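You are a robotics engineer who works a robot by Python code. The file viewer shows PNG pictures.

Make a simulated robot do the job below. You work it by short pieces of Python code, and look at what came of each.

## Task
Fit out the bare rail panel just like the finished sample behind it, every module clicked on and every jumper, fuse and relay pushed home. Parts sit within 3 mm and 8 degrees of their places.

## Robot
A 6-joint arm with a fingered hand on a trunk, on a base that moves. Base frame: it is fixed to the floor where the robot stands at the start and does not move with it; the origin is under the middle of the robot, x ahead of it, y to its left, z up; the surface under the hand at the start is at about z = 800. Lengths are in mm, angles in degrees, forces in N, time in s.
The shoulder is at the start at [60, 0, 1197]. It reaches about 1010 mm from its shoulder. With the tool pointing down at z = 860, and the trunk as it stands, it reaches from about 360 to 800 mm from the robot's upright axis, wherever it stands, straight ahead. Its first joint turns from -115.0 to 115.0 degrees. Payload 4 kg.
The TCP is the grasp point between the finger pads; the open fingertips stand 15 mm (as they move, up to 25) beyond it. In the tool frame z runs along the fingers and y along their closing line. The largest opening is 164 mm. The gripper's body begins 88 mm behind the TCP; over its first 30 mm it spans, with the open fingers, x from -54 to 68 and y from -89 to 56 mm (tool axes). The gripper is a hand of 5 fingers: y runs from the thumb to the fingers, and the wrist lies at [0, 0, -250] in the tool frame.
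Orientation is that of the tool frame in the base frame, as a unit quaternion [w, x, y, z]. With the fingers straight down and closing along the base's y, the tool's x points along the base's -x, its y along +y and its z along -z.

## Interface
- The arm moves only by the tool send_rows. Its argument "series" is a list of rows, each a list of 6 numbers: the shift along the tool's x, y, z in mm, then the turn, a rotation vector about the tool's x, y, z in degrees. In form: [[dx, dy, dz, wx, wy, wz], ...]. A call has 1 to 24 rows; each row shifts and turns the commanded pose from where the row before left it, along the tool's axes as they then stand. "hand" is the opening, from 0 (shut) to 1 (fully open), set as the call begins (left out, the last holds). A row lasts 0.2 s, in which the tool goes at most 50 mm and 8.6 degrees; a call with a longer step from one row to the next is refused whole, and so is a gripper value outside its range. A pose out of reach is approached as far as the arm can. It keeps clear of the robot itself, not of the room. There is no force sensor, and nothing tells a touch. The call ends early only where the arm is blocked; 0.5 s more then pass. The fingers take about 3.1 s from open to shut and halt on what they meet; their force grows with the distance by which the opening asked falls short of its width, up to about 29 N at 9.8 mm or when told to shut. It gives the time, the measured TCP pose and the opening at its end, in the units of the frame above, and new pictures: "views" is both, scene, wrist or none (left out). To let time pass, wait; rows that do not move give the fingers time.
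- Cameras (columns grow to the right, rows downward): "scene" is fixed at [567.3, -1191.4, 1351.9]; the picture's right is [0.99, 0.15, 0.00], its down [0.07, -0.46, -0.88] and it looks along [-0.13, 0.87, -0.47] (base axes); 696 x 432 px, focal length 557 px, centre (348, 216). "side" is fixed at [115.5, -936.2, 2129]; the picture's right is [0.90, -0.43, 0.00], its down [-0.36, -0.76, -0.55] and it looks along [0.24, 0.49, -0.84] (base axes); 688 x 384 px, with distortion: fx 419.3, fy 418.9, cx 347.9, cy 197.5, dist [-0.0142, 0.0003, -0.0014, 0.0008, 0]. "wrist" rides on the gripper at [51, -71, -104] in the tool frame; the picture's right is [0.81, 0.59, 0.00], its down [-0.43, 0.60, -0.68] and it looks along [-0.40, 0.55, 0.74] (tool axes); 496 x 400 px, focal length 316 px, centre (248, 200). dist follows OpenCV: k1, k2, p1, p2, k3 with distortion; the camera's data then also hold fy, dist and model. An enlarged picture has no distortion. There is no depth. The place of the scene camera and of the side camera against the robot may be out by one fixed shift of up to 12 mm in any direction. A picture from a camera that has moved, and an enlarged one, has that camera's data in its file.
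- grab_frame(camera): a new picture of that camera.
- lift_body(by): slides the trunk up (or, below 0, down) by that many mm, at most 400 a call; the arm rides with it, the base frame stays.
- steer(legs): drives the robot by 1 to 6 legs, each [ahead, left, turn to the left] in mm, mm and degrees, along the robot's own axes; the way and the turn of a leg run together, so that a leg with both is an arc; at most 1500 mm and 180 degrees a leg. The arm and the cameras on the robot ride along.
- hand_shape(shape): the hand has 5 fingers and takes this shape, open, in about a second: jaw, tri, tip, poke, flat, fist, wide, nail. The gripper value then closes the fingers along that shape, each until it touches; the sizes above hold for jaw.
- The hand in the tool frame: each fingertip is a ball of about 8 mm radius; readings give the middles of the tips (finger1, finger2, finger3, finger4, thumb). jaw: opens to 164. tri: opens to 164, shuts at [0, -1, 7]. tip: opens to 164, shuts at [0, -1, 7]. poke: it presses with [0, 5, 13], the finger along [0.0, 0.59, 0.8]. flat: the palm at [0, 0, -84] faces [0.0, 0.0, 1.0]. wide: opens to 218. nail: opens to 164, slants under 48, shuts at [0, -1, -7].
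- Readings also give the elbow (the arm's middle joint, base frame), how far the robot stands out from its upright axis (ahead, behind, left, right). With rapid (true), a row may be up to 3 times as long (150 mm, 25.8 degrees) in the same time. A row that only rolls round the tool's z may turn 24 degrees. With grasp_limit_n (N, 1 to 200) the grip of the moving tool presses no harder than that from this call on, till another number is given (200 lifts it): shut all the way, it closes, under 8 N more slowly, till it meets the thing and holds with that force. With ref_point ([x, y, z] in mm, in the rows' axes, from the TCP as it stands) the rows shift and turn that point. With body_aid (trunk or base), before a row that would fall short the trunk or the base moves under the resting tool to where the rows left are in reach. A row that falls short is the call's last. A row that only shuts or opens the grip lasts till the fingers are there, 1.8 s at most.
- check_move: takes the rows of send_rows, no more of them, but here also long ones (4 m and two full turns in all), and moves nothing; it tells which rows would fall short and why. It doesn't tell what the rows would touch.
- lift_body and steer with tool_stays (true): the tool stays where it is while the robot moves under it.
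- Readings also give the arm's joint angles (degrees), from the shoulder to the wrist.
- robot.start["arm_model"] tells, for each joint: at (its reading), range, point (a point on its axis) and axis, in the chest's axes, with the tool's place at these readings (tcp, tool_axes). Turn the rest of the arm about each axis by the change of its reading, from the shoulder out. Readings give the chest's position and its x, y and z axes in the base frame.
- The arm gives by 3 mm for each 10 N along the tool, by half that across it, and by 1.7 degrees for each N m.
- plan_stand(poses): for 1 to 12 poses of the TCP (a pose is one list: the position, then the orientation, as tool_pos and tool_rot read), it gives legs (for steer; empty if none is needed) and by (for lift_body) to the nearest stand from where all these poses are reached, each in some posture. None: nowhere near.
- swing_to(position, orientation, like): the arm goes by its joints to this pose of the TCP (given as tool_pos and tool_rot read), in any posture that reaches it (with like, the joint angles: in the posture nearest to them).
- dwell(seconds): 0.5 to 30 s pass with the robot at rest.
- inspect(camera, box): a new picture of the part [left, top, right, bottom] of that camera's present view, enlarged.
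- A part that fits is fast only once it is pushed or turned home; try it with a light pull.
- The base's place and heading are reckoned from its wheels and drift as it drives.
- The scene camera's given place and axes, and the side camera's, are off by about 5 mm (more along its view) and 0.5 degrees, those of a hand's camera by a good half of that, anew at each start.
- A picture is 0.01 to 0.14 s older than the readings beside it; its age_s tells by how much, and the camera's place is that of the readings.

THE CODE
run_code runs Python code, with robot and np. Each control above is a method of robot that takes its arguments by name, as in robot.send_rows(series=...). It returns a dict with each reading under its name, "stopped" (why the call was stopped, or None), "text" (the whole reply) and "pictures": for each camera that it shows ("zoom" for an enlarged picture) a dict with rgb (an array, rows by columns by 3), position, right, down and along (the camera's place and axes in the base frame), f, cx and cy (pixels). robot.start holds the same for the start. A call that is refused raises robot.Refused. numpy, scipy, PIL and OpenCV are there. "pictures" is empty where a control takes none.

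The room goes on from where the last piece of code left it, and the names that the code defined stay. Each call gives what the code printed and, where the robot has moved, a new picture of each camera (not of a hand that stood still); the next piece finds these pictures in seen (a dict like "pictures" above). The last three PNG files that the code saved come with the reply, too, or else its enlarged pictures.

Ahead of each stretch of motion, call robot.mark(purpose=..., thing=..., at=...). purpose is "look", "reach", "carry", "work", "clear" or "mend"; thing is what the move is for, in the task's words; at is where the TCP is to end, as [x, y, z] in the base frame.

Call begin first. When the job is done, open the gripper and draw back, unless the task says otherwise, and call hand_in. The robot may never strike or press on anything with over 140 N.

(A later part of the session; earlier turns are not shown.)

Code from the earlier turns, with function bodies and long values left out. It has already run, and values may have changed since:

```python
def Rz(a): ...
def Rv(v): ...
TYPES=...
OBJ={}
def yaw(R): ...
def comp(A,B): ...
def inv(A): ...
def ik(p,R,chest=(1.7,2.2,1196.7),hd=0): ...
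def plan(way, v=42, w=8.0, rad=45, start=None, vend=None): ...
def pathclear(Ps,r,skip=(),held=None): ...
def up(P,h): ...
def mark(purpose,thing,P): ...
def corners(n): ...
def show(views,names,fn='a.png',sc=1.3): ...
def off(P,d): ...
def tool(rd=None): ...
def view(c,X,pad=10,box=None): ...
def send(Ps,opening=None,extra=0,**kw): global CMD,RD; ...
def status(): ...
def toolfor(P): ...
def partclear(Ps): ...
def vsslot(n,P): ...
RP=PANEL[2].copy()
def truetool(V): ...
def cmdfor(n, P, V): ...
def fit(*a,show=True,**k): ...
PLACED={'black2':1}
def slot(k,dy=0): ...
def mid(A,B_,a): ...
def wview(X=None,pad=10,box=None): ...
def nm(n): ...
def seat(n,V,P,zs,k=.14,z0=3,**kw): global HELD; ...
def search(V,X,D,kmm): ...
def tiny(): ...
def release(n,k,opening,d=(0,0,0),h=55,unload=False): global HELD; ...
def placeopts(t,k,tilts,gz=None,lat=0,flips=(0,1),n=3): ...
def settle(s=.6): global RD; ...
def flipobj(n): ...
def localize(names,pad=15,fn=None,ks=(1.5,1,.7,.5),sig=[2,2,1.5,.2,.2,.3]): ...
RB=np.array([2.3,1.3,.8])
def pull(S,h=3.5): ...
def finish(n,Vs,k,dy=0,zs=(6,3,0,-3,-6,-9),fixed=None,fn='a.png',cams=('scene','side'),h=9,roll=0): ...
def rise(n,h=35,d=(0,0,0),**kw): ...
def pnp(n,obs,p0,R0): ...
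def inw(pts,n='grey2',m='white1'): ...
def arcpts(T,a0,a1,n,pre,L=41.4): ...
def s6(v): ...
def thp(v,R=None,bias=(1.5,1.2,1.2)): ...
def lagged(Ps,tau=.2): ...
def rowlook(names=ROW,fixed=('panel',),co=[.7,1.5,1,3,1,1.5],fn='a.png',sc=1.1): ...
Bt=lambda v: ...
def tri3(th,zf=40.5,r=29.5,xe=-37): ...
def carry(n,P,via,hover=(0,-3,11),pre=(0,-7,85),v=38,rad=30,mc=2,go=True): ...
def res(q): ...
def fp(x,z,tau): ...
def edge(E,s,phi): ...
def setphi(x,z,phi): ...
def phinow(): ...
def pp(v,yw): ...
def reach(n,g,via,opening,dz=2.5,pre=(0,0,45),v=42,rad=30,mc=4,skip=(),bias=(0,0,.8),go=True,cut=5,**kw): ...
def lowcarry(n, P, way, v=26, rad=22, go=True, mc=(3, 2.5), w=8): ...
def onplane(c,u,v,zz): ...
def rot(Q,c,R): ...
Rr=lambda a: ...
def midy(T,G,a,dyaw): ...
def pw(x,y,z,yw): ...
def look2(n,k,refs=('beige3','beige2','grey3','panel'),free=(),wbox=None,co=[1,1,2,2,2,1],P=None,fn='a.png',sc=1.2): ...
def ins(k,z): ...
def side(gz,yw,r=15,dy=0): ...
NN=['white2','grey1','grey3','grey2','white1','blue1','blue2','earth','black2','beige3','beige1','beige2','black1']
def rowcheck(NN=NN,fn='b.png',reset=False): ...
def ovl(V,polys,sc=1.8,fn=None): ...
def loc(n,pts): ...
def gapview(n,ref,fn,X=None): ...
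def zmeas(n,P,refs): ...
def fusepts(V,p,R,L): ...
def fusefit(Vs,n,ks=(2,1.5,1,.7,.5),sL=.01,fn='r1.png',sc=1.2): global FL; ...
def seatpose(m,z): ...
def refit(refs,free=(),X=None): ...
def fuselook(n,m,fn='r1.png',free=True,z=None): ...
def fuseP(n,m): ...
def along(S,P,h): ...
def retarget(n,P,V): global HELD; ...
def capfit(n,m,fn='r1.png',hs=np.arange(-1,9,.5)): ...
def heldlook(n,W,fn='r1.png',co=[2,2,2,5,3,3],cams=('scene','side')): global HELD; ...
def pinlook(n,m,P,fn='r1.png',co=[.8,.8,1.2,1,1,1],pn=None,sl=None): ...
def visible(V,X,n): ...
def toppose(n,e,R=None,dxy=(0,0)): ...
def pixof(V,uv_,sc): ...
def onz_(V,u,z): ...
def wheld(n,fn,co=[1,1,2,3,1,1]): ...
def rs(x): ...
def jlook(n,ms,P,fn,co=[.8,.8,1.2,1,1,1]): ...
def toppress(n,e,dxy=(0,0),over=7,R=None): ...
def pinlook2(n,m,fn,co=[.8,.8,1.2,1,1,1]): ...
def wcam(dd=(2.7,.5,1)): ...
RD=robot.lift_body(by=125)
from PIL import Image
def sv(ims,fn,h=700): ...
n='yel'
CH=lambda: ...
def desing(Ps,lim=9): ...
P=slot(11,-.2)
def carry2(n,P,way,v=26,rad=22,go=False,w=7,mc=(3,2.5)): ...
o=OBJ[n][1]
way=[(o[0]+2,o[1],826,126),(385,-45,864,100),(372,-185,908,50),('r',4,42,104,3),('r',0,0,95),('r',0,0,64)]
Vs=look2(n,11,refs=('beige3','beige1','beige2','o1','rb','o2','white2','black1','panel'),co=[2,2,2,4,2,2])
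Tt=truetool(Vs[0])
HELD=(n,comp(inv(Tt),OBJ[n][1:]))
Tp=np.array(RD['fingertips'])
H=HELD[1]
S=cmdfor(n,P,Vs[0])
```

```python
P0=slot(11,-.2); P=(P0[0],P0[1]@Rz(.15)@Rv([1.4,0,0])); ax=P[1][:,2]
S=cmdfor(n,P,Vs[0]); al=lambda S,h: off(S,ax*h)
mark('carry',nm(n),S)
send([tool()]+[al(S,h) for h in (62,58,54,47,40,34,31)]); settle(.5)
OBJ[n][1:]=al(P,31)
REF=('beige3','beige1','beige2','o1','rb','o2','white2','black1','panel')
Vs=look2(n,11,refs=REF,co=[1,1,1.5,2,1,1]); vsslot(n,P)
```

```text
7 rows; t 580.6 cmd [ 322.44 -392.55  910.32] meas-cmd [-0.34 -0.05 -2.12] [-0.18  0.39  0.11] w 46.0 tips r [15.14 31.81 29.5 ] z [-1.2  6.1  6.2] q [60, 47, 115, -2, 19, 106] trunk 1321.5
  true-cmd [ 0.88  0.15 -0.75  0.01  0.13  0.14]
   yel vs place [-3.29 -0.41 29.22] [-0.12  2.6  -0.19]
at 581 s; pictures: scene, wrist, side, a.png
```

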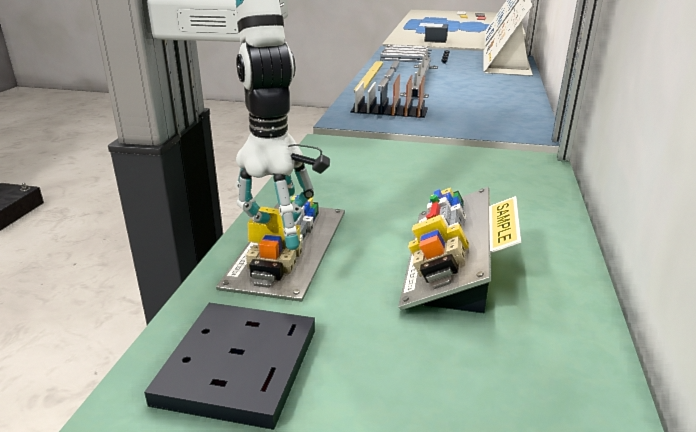

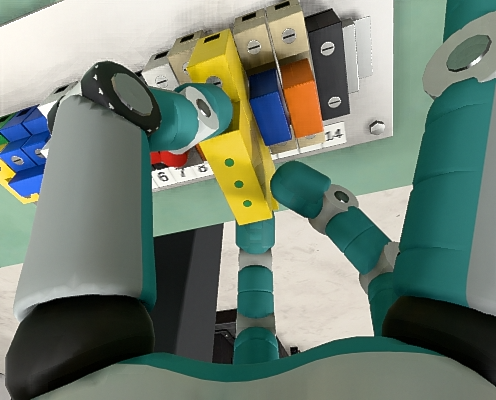

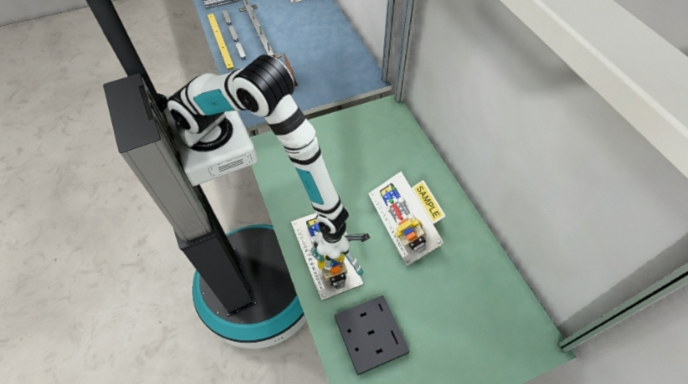

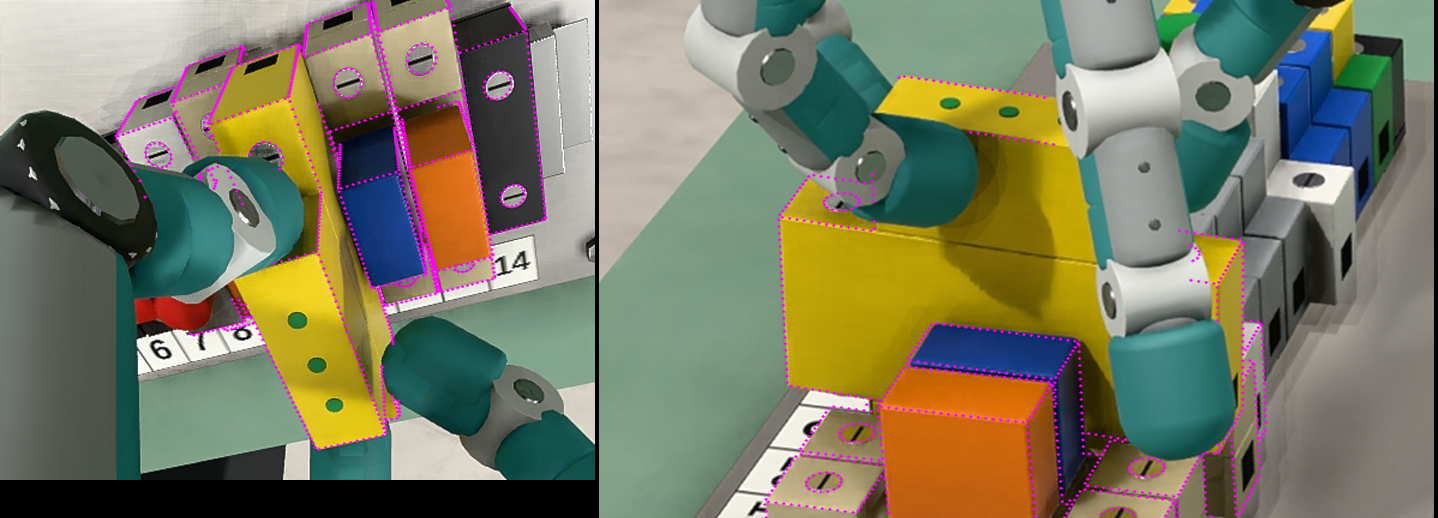

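```python
Vs=look2(n,11,refs=REF,free=('beige3','beige1'),co=None,fn=None); vsslot(n,P)
def gapcheck():
    for x in (-39,39):
        for z in (10,34):
            f=lambda m,s:(lambda p,R:(p+R@[x,s*8.6,0]+R[:,2]*(z-(p+R@[x,s*8.6,0])[2]))[1])(*comp(inv(slot(11)),(OBJ[m][1],OBJ[m][2] if abs(yaw(OBJ[m][2]))<90 else OBJ[m][2]@Rz(180))))
            print('   x',x,'z',z,'to 10: %.2f  to 12: %.2f'%(f('beige3',-1)-f(n,1),f(n,-1)-f('beige1',1)))
gapcheck()
for m in ('beige3','beige1'): vsslot(m,slot(11))
Z=wview(box=[165,0,305,110]); show([Z],[n,'beige3','beige1'],'b.png',2.0); Image.fromarray(Z['rgb']).resize((992,800),Image.LANCZOS).save('w.png'); status()
```

```text
true-cmd [ 0.98  0.08 -0.68  0.04  0.15  0.14]
   yel vs place [-3.14 -0.52 29.26] [-0.16  2.57 -0.2 ]
   x -39 z 10 to 10: 1.09  to 12: 0.16
   x -39 z 34 to 10: 0.91  to 12: -0.09
   x 39 z 10 to 10: 2.24  to 12: 0.38
   x 39 z 34 to 10: 2.06  to 12: 0.12
   beige3 vs place [-0.45 18.13  0.2 ] [1.68 0.53 0.81]
   beige1 vs place [  0.15 -18.38  -0.14] [ 0.64 -0.31 -0.21]
t 581.1 cmd [ 322.44 -392.55  910.32] meas-cmd [-0.34 -0.05 -1.82] [-0.25  0.29  0.11] w 46.0 tips r [15.14 31.81 29.5 ] z [-1.2  6.1  6.2] q [60, 46, 115, -2, 19, 106] trunk 1321.5
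at 581 s; pictures: b.png, w.png
```

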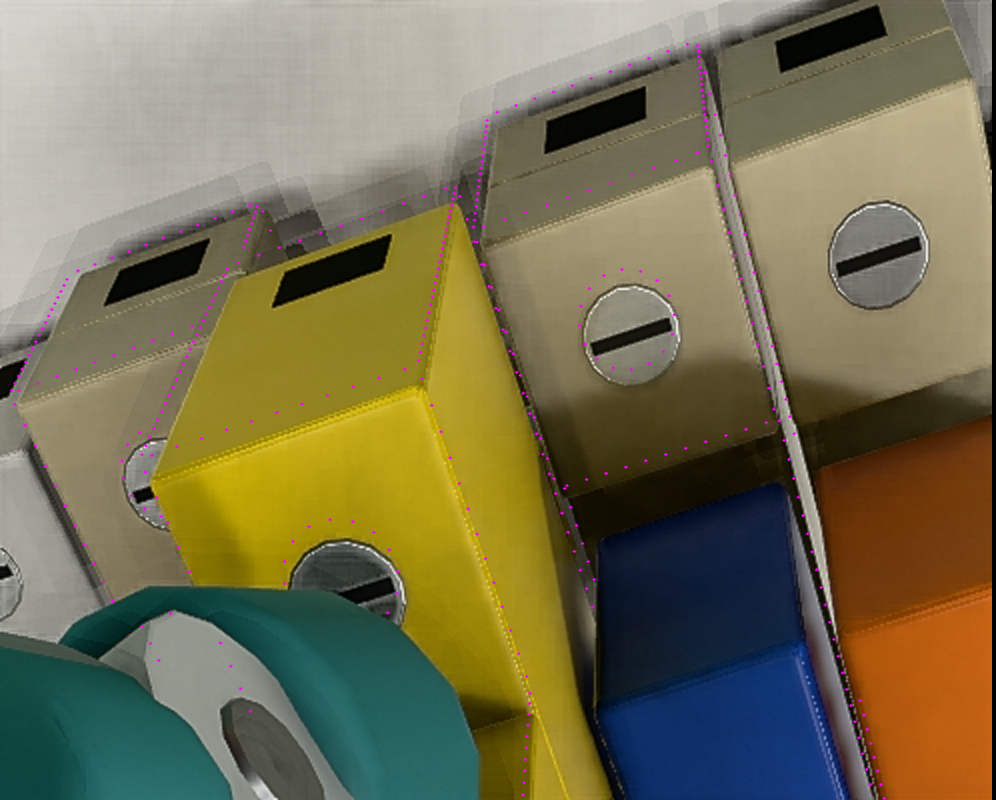

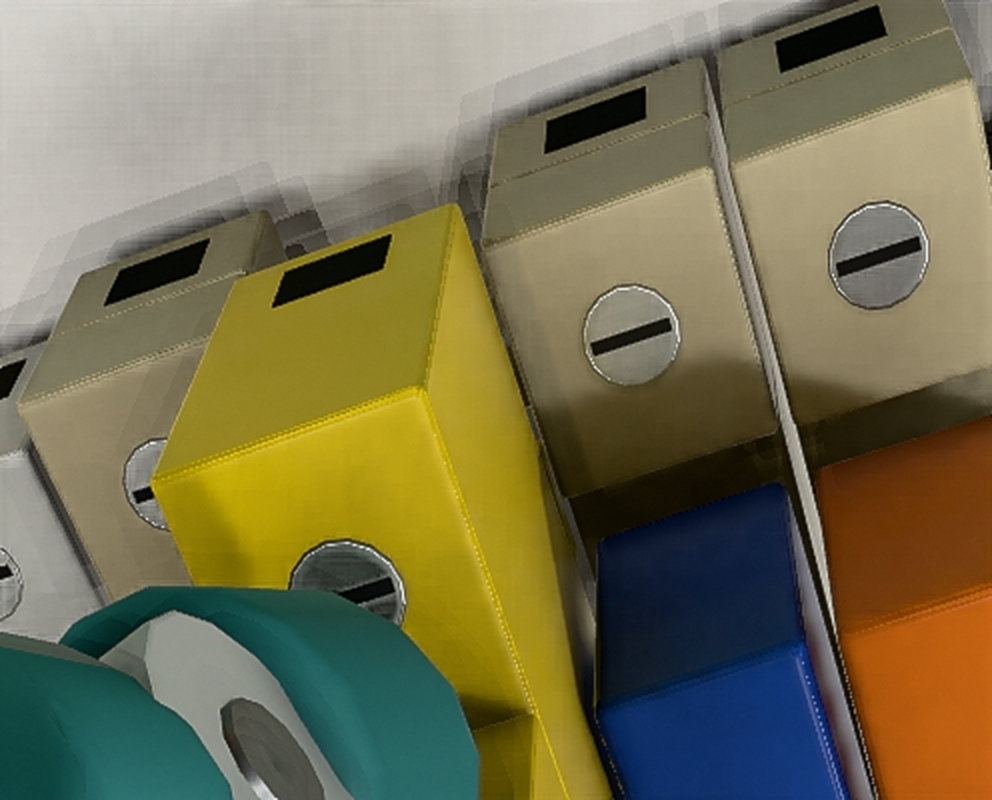

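```python
P0=slot(11,0.0); P=(P0[0],P0[1]@Rz(.25)@Rv([1.3,0,0])); ax=P[1][:,2]
HELD=(n,comp(inv(truetool(Vs[0])),OBJ[n][1:]))
S=cmdfor(n,P,Vs[0]); T=tool(); E=al(S,29.0)
send([T,((T[0]+E[0])/2,mid(T,E,.5)),E]); settle(.5)
OBJ[n][1:]=al(P,29)
Vs=look2(n,11,refs=REF,co=[1,1,1.5,2,1,1]); vsslot(n,P); gapcheck()
```

```text
2 rows; t 581.8 cmd [ 322.55 -391.85  910.17] meas-cmd [-0.95 -0.25 -0.17] [ 0.04  0.12 -0.  ] w 46.0 tips r [15.14 31.81 29.5 ] z [-1.2  6.1  6.2] q [61, 46, 116, 5, 17, 98] trunk 1321.5
  true-cmd [ 1.1   0.3  -0.17  0.15  0.01 -0.13]
   yel vs place [ 0.21  0.6  29.56] [ 0.31 -0.08 -0.22]
   x -39 z 10 to 10: -0.36  to 12: 1.61
   x -39 z 34 to 10: -0.39  to 12: 1.20
   x 39 z 10 to 10: 0.68  to 12: 1.93
   x 39 z 34 to 10: 0.66  to 12: 1.52
at 582 s; pictures: scene, wrist, side, a.png
```

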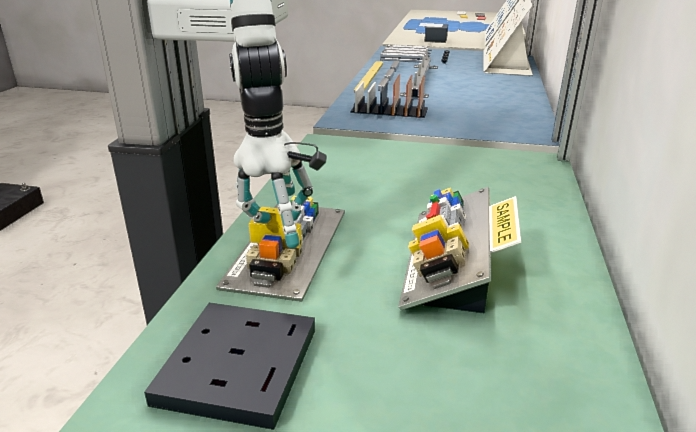

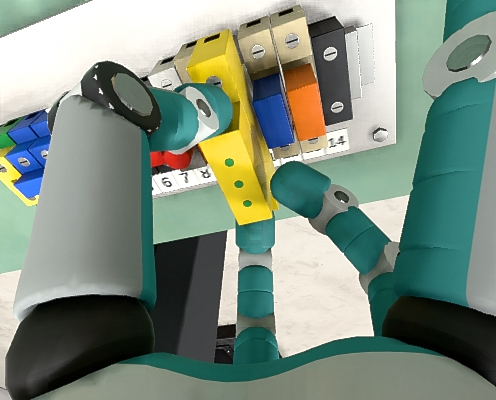

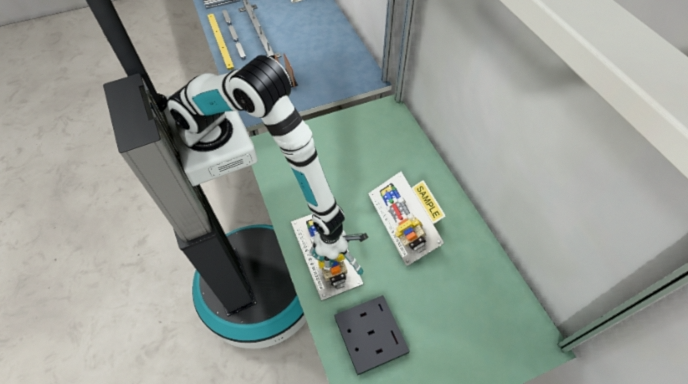

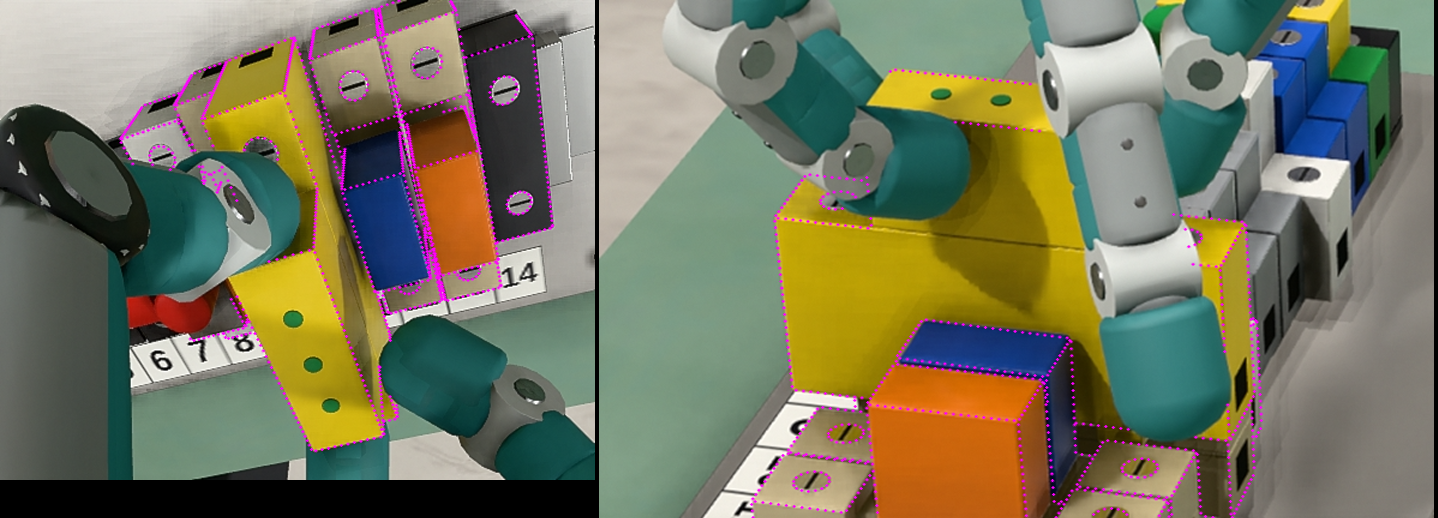

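```python
P0=slot(11,-0.05); P=(P0[0],P0[1]@Rz(.25)@Rv([1.4,0,0])); ax=P[1][:,2]
HELD=(n,comp(inv(truetool(Vs[0])),OBJ[n][1:]))
S=cmdfor(n,P,Vs[0])
send([tool()]+[al(S,h) for h in (29,28.5,27,25,23,21.5)]); settle(.5)
OBJ[n][1:]=al(P,22)
Vs=look2(n,11,refs=REF,co=[1,1,3,2,1.5,1]); vsslot(n,P); gapcheck()
```

```text
6 rows; t 583.8 cmd [ 322.46 -392.17  902.14] meas-cmd [-0.86 -0.03  0.26] [ 0.25  0.03 -0.38] w 46.7 tips r [15.14 33.2  29.5 ] z [-1.2  6.5  6.2] q [61, 47, 116, 5, 17, 97] trunk 1321.5
  true-cmd [ 1.74  0.21  1.4   0.3   0.03 -0.36]
   yel vs place [ 0.87 -0.52 23.19] [-0.13 -0.58  0.13]
   x -39 z 10 to 10: 1.20  to 12: 0.05
   x -39 z 34 to 10: 1.03  to 12: -0.21
   x 39 z 10 to 10: 1.77  to 12: 0.85
   x 39 z 34 to 10: 1.60  to 12: 0.58
at 584 s; pictures: scene, wrist, side, a.png
```

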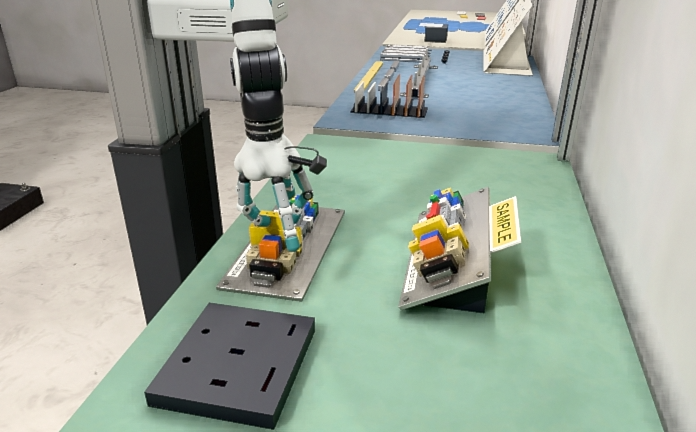

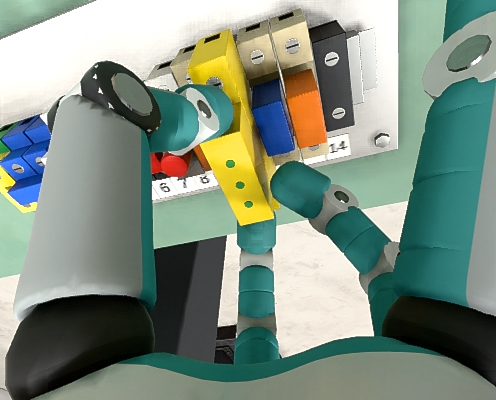

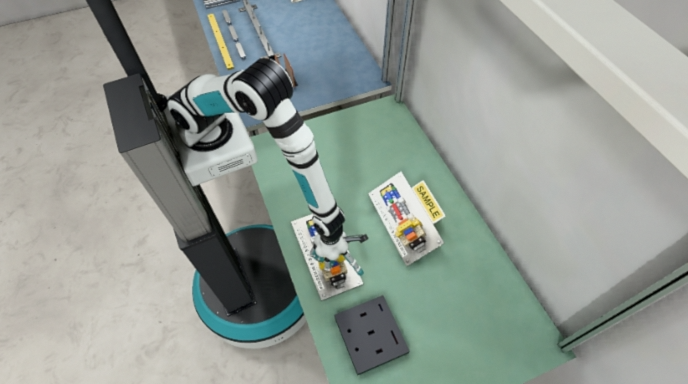

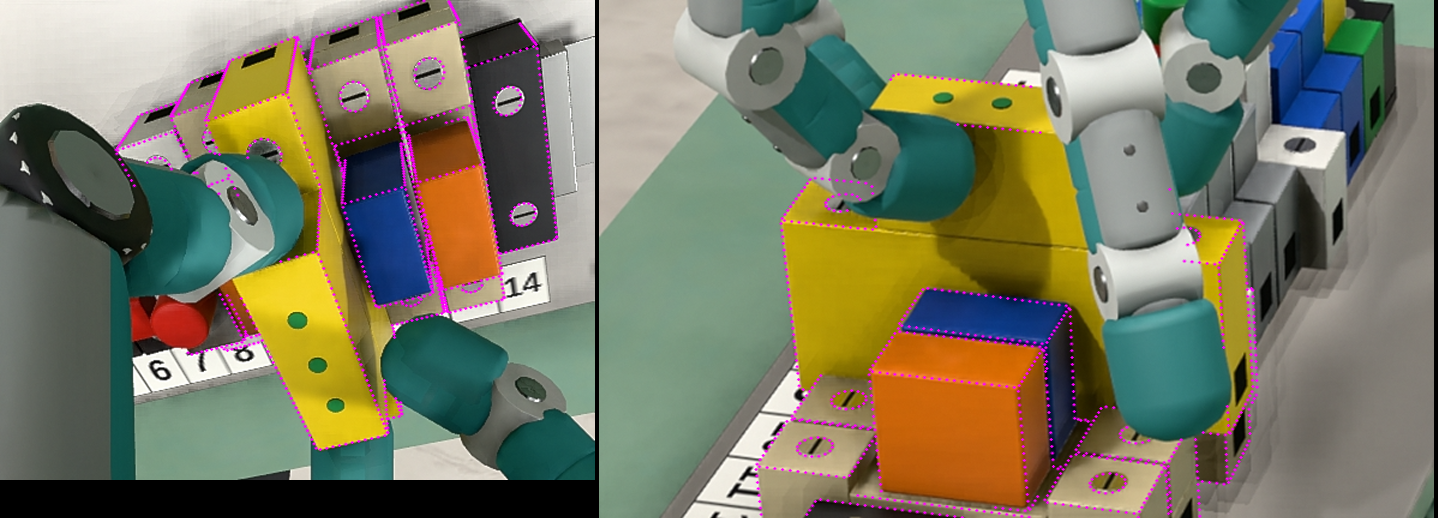

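```python
HELD=(n,comp(inv(truetool(Vs[0])),OBJ[n][1:]))
S2=cmdfor(n,P,Vs[0]); S=((S[0]*.4+S2[0]*.6),mid(S,S2,.6)); print(S[0],S2[0])
send([tool()]+[al(S,h) for h in (20,16,12,9.5)]); settle(.5)
OBJ[n][1:]=al(P,9.5)
Vs=look2(n,11,refs=REF,co=[1,1,3,2,1.5,1]); vsslot(n,P); gapcheck()
HELD=(n,comp(inv(truetool(Vs[0])),OBJ[n][1:])); Tp=np.array(RD['fingertips']); H=HELD[1]; print((Tp-H[0])@H[1]); print(pathclear([toolfor(P)]*2,RD['fingertips'],[n]))
```

```text
[ 322.41 -391.47  879.61] [ 322.35 -391.35  878.92]
4 rows; t 585.4 cmd [ 322.39 -391.7   889.11] meas-cmd [-0.79 -2.   -0.11] [ 0.2  -0.07  0.1 ] w 46.4 tips r [15.14 33.2  29.5 ] z [-1.2  6.5  6.2] q [61, 49, 115, 5, 16, 98] trunk 1321.5
  true-cmd [ 1.   -0.27  0.63  0.29  0.01 -0.01]
   yel vs place [-0.38 -0.19  9.34] [ 0.49 -0.3   0.29]
   x -39 z 10 to 10: 0.96  to 12: 0.29
   x -39 z 34 to 10: 1.05  to 12: -0.24
   x 39 z 10 to 10: 1.30  to 12: 1.31
   x 39 z 34 to 10: 1.39  to 12: 0.78
[[ 60.75 -88.84  70.44]
 [ -7.05 -20.06  72.48]
 [-30.36   1.05  64.46]
 [  1.53  85.87  65.36]
 [ 29.78   1.26  65.27]]
[(-0.6, 'jr', 'f4', 1), (5.9, 'rb', 'f2t', 1), (6.3, 'fg', 'f4', 1), (6.8, 'o2', 'f2t', 1)]
at 586 s; pictures: scene, wrist, side, a.png
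```

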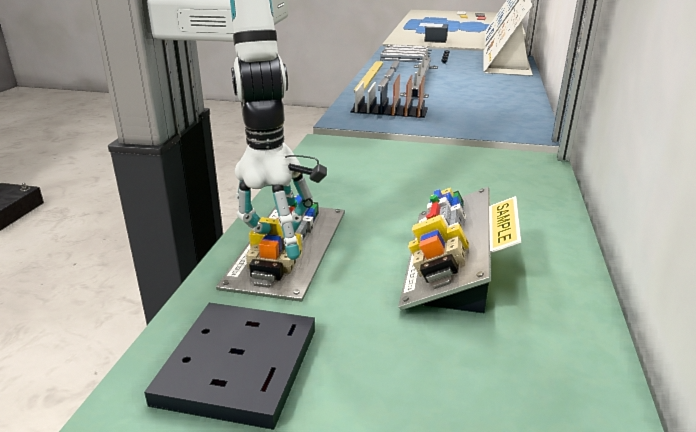

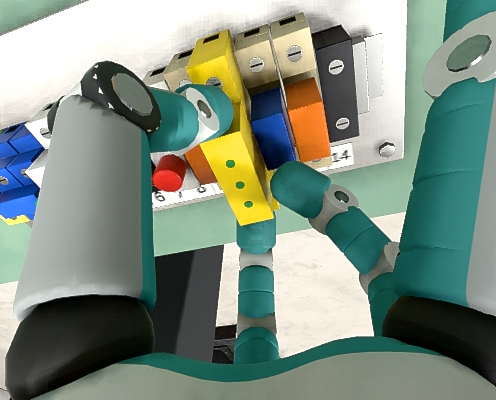

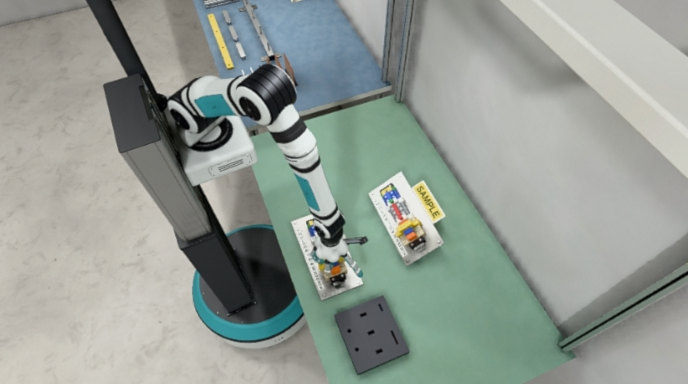

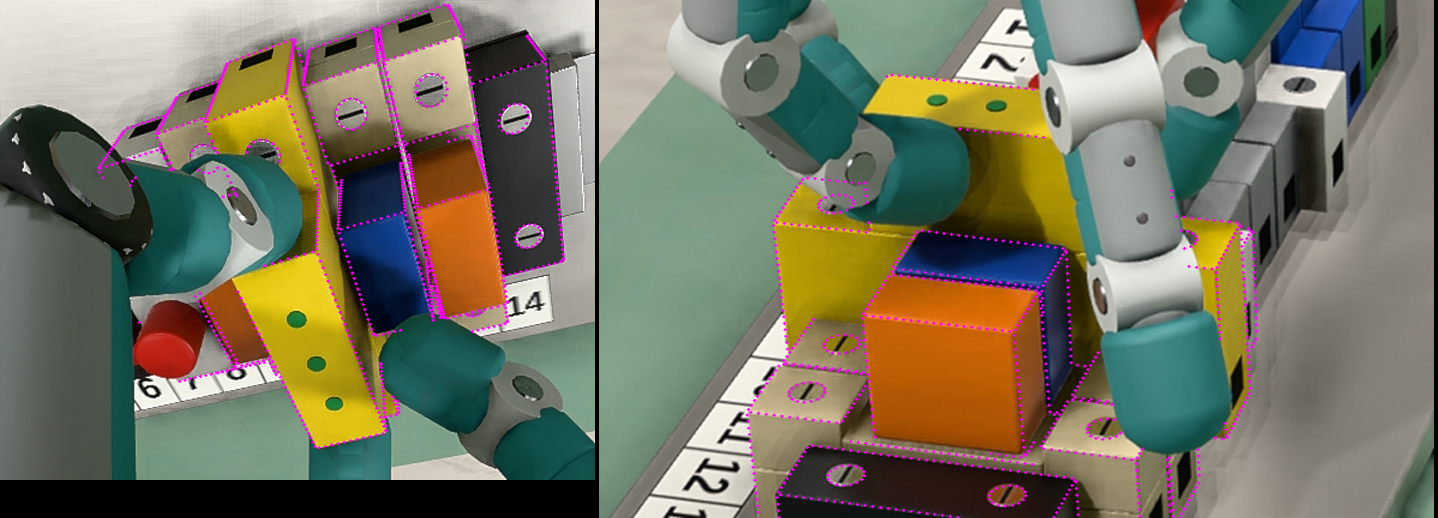

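```python
P0=slot(11,-0.05); P=(P0[0],P0[1]@Rz(.25)@Rv([1.3,0,0]))
mark('work',nm(n),toolfor(P))
S=seat(n,Vs[0],P,(6.5,3.5,0.5,-2.5,-5.5,-8.5)); settle(.5)
Vs=look2(n,11,refs=REF,co=[1,1,2,2,1.5,1]); vsslot(n,slot(11))
HH=comp(inv(truetool(Vs[0])),OBJ[n][1:]); Tp=np.array(RD['fingertips']); print((Tp-HH[0])@HH[1])
```

```text
8 rows; t 587.8 cmd [ 323.25 -390.54  871.36] meas-cmd [-0.05  1.14  6.44] [ 0.69  0.24 -0.02] w 47.0 tips r [15.14 33.14 29.6 ] z [-1.2  5.7  6.1] q [61, 51, 114, 3, 15, 100] trunk 1321.2
  true-cmd [ 1.76  1.03  7.21  1.01  0.26 -0.14]
   yel vs place [-0.14  0.29 -0.3 ] [ 0.28  0.29 -0.02]
[[ 61.56 -88.83  66.24]
 [ -6.41 -20.31  70.35]
 [-29.3    2.38  63.81]
 [  2.03  87.32  66.65]
 [ 30.07   1.49  65.39]]
at 588 s; pictures: scene, wrist, side, a.png
```

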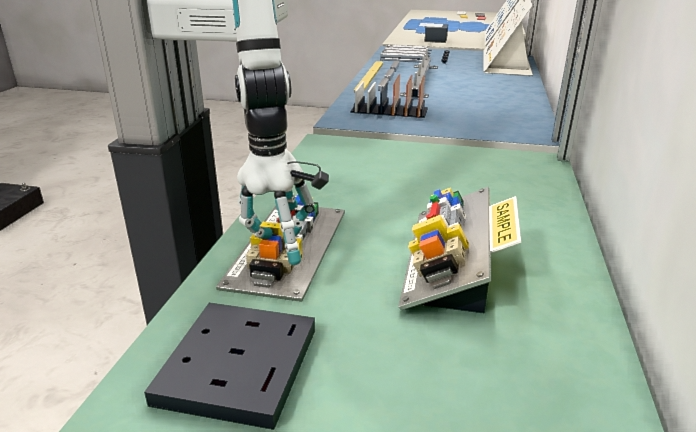

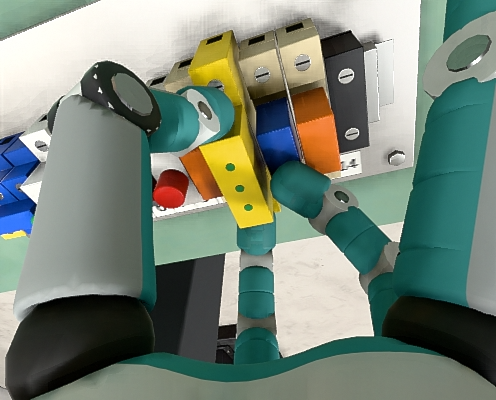

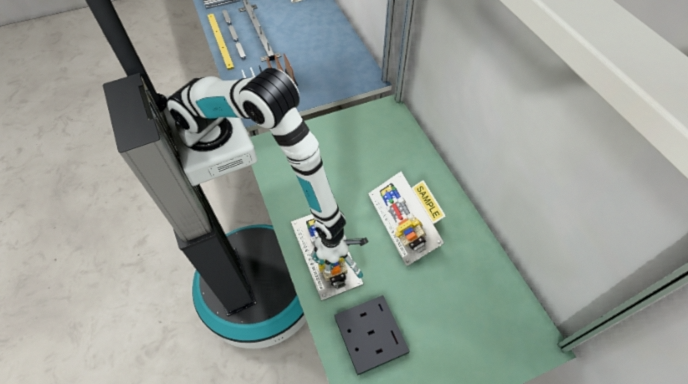

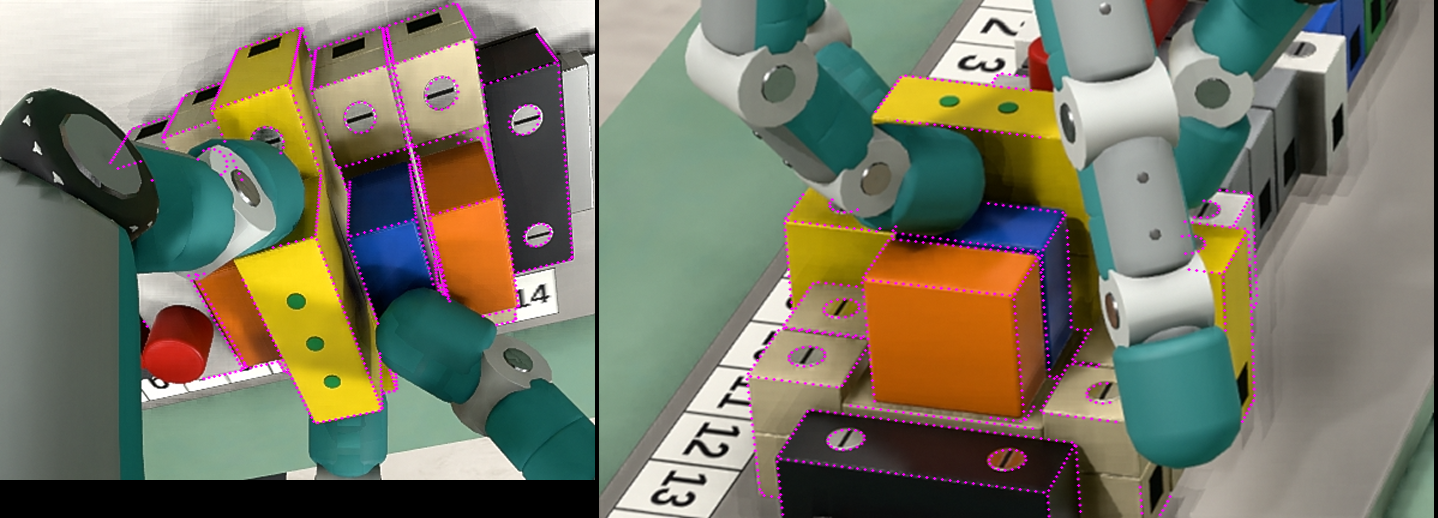

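```python
mark('work',nm(n),up(S,2.5)); pull(S,2.5); settle(.5)
Vs=look2(n,11,refs=REF,co=[1,1,2.5,2,1.5,1]); vsslot(n,slot(11))
HH=comp(inv(truetool(Vs[0])),OBJ[n][1:]); Tp=np.array(RD['fingertips']); print((Tp-HH[0])@HH[1]); status()
```

```text
2 rows; t 589.0 cmd [ 323.16 -390.64  882.36] meas-cmd [-0.76  0.74 -2.26] [ 0.28  0.27 -0.18] w 46.6 tips r [15.14 33.14 29.1 ] z [-1.2  5.7  5.4] q [61, 50, 114, 3, 15, 101] trunk 1319.7
  true-cmd [ 0.92  0.14 -0.94  0.26  0.02 -0.15]
   yel vs place [-0.05  0.13 -0.42] [ 1.04 -0.18  0.08]
[[ 61.   -88.93  71.24]
 [ -5.47 -19.84  73.67]
 [-29.56   2.62  65.  ]
 [  1.14  85.81  68.34]
 [ 29.55   1.15  67.32]]
t 589.5 cmd [ 323.16 -390.64  882.36] meas-cmd [-0.46  0.04 -1.56] [ 0.12  0.25 -0.18] w 44.5 tips r [14.11 33.1  29.1 ] z [-1.1  7.4  5.4] q [61, 50, 114, 2, 14, 101] trunk 1320.1
at 590 s; pictures: scene, wrist, side, a.png
```

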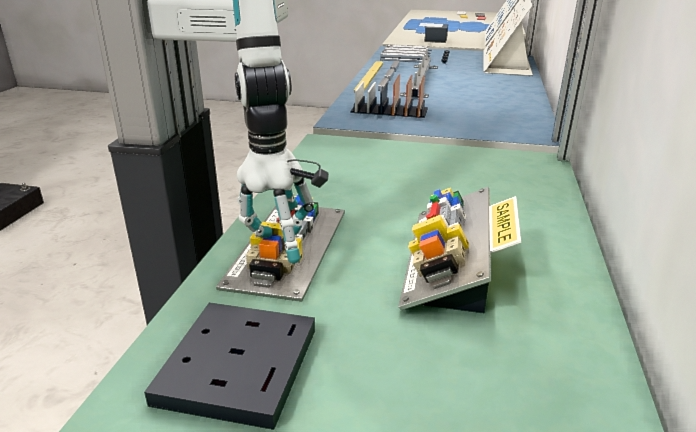

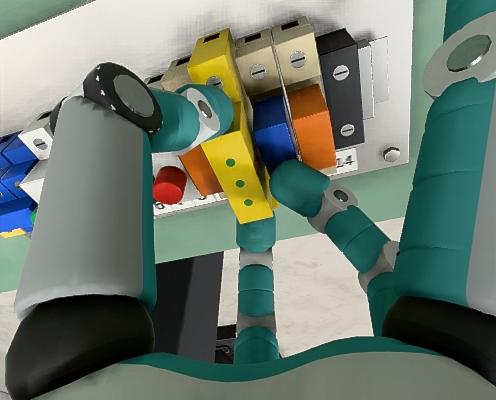

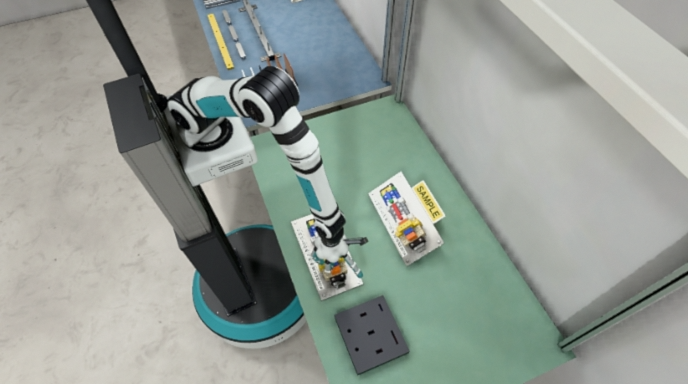

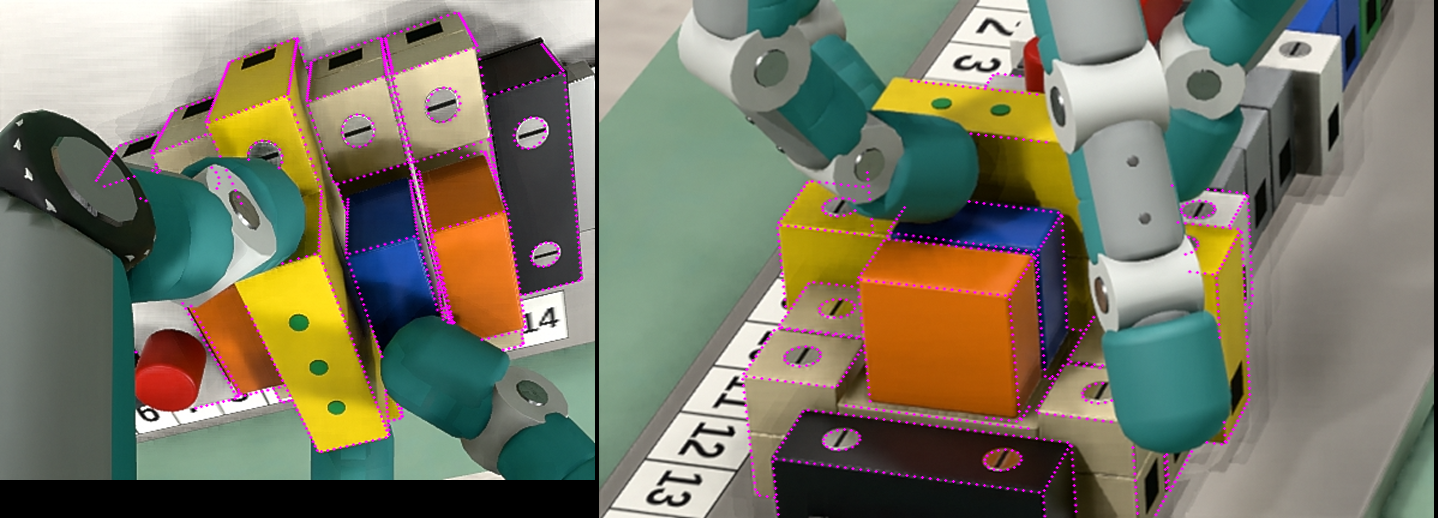

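```python
T=tool(); E=up(T,105); mark('clear',nm(n),E); HELD=None; PLACED[n]=11
send([T]+[up(T,h) for h in (0,1.5,4,9,20,42,70,93,105)],opening=58); settle(.5)
print(NN,PLACED)
NN2=[m for m in sorted(PLACED,key=PLACED.get) if OBJ[m][0] not in ('fuse',) and m not in ('rb','o1','o2','jr','jb','fg','fr')]
print(NN2); rowcheck(NN2,'b.png')
```

```text
9 rows; t 592.6 cmd [ 323.16 -390.64  987.36] meas-cmd [-1.86  1.84  0.64] [ 0.14  0.09 -0.18] w 58.7 tips r [35.64 36.8  37.51] z [6.5 5.9 6.4] q [61, 34, 121, 1, 25, 102] trunk 1320.4
['white2', 'grey1', 'grey3', 'grey2', 'white1', 'blue1', 'blue2', 'earth', 'black2', 'beige3', 'beige1', 'beige2', 'black1'] {'black2': 1, 'earth': 2, 'blue2': 3, 'blue1': 4, 'white1': 5, 'black1': 14, 'beige2': 13, 'beige1': 12, 'beige3': 10, 'grey2': 6, 'grey3': 7, 'grey1': 8, 'white2': 9, 'rb': 12, 'fg': 5, 'o2': 13, 'jr': 7, 'jb': 3.5, 'o1': 10, 'fr': 9, 'yel': 11}
['black2', 'earth', 'blue2', 'blue1', 'white1', 'grey2', 'grey3', 'grey1', 'white2', 'beige3', 'yel', 'beige1', 'beige2', 'black1']
   black2 vs place [-0.03 -1.06 -0.83] [-0.03 -0.04  0.26]
   earth vs place [-0.08 -0.71 -0.4 ] [-0.31 -0.14  0.02]
   blue2 vs place [ 0.01 -0.97 -0.26] [-0.19 -0.12 -0.03]
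   blue1 vs place [-0.2  -1.18 -0.27] [-0.08  0.23 -0.18]
   white1 vs place [-0.3  -0.12 -0.32] [0.41 0.38 0.19]
   grey2 vs place [ 0.07 -0.08  0.07] [ 0.22 -0.03 -0.29]
   grey3 vs place [-0.09 -0.46 -0.05] [-0.06 -0.02 -0.36]
   grey1 vs place [-0.36 -0.06 -0.15] [0.36 0.17 1.73]
   white2 vs place [-0.12 -0.06 -0.21] [-0.25  0.05  0.85]
   beige3 vs place [-0.65  0.22  0.23] [1.67 0.83 0.37]
   yel vs place [-0.09  0.44 -0.47] [ 0.83 -0.12  0.35]
   beige1 vs place [-0.18 -0.53 -0.23] [ 0.04 -0.02  0.34]
   beige2 vs place [-0.25 -0.31 -0.37] [ 1.   -0.09  0.28]
   black1 vs place [-0.26  0.43 -0.39] [ 1.61 -0.    0.18]
at 593 s; pictures: scene, wrist, side, b.png
```

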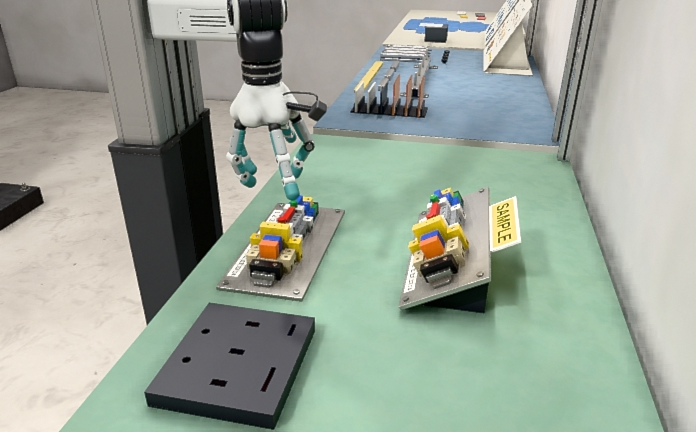

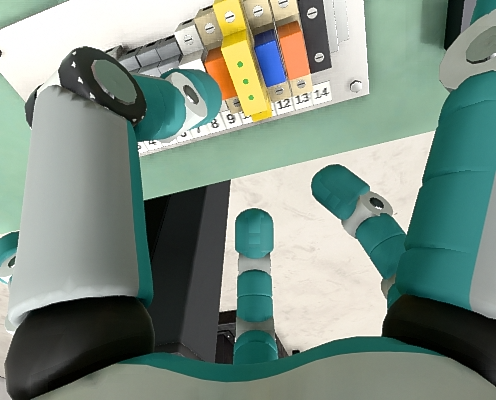

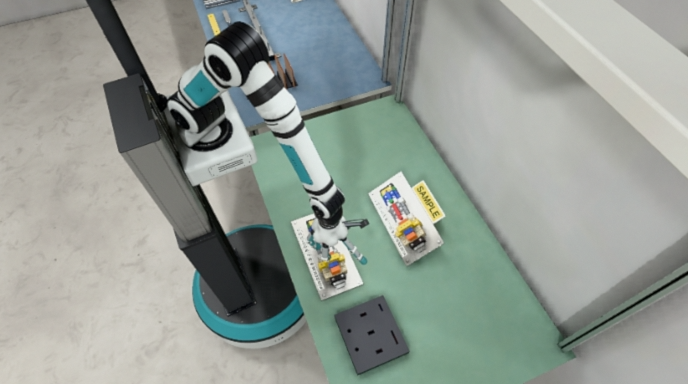

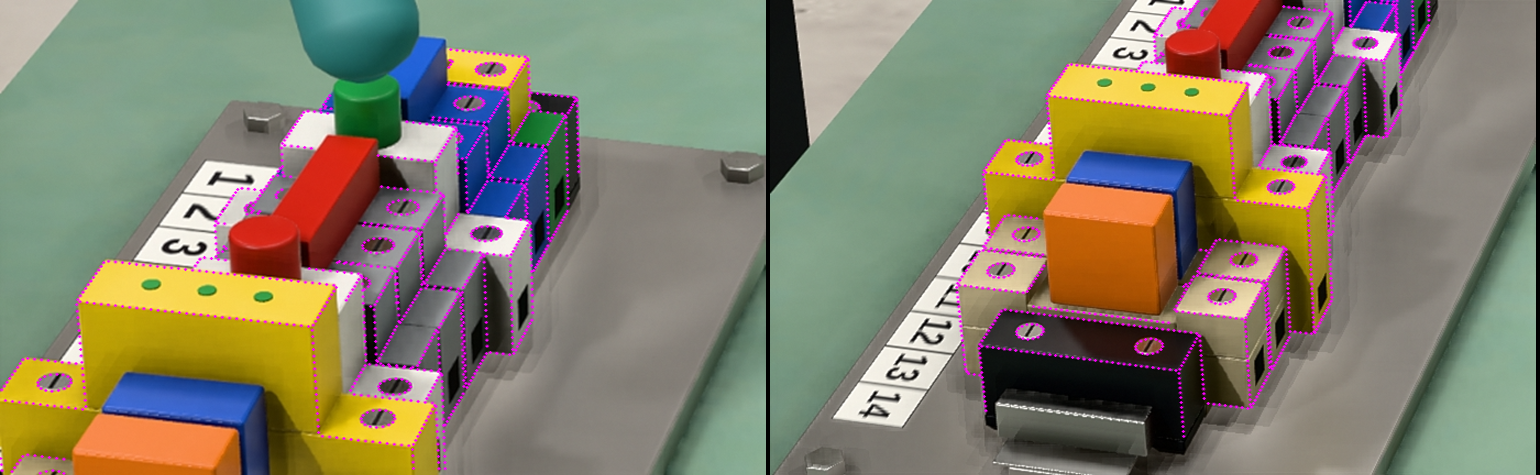

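```python
INS=['jb','fg','jr','fr','o1','rb','o2']
X=np.vstack([corners(m) for m in INS]); c=X.mean(0); A=X[X[:,1]>c[1]-15]; B=X[X[:,1]<c[1]+15]
Vs=[view(cm,Y,14) for cm in('scene','side') for Y in(A,B)]
old={m:[OBJ[m][1].copy(),OBJ[m][2].copy()] for m in INS}
fit(Vs,{m:[.7,1,1,1.5,1.5,1] for m in INS},NN2+['panel'],ks=(1.2,.9,.7,.5),show=False)
for m in INS: vsslot(m,slot(PLACED[m])); print('        moved',OBJ[m][1]-old[m][0])
show(Vs[:2],INS,'b.png',1.0)
a=robot.inspect(camera='scene',box=[225,188,335,290])['pictures']['zoom']['rgb']; b=robot.inspect(camera='scene',box=[385,183,495,285])['pictures']['zoom']['rgb']
sv([a,b],'s.png',432)
a=robot.inspect(camera='side',box=[295,222,365,292])['pictures']['zoom']['rgb']; b=robot.inspect(camera='side',box=[370,180,440,250])['pictures']['zoom']['rgb']
sv([a,b],'d.png',384)
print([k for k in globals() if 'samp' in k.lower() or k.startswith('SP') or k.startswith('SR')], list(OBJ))
```

```text
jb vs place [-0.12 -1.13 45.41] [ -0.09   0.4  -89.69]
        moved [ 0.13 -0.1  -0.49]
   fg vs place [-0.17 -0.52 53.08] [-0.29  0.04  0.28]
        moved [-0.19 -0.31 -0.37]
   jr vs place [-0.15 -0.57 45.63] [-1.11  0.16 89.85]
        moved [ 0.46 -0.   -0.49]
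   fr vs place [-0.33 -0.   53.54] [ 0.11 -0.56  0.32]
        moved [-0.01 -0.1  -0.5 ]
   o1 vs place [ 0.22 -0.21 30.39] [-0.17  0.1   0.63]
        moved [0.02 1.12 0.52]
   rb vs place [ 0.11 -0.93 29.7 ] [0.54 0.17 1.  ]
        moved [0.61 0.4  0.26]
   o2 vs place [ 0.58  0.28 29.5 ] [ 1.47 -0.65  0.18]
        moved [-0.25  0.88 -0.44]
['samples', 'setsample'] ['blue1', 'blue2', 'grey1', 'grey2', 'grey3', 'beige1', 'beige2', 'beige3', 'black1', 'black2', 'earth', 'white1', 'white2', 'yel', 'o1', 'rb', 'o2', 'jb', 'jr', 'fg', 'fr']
at 593 s; pictures: b.png, s.png, d.png
```

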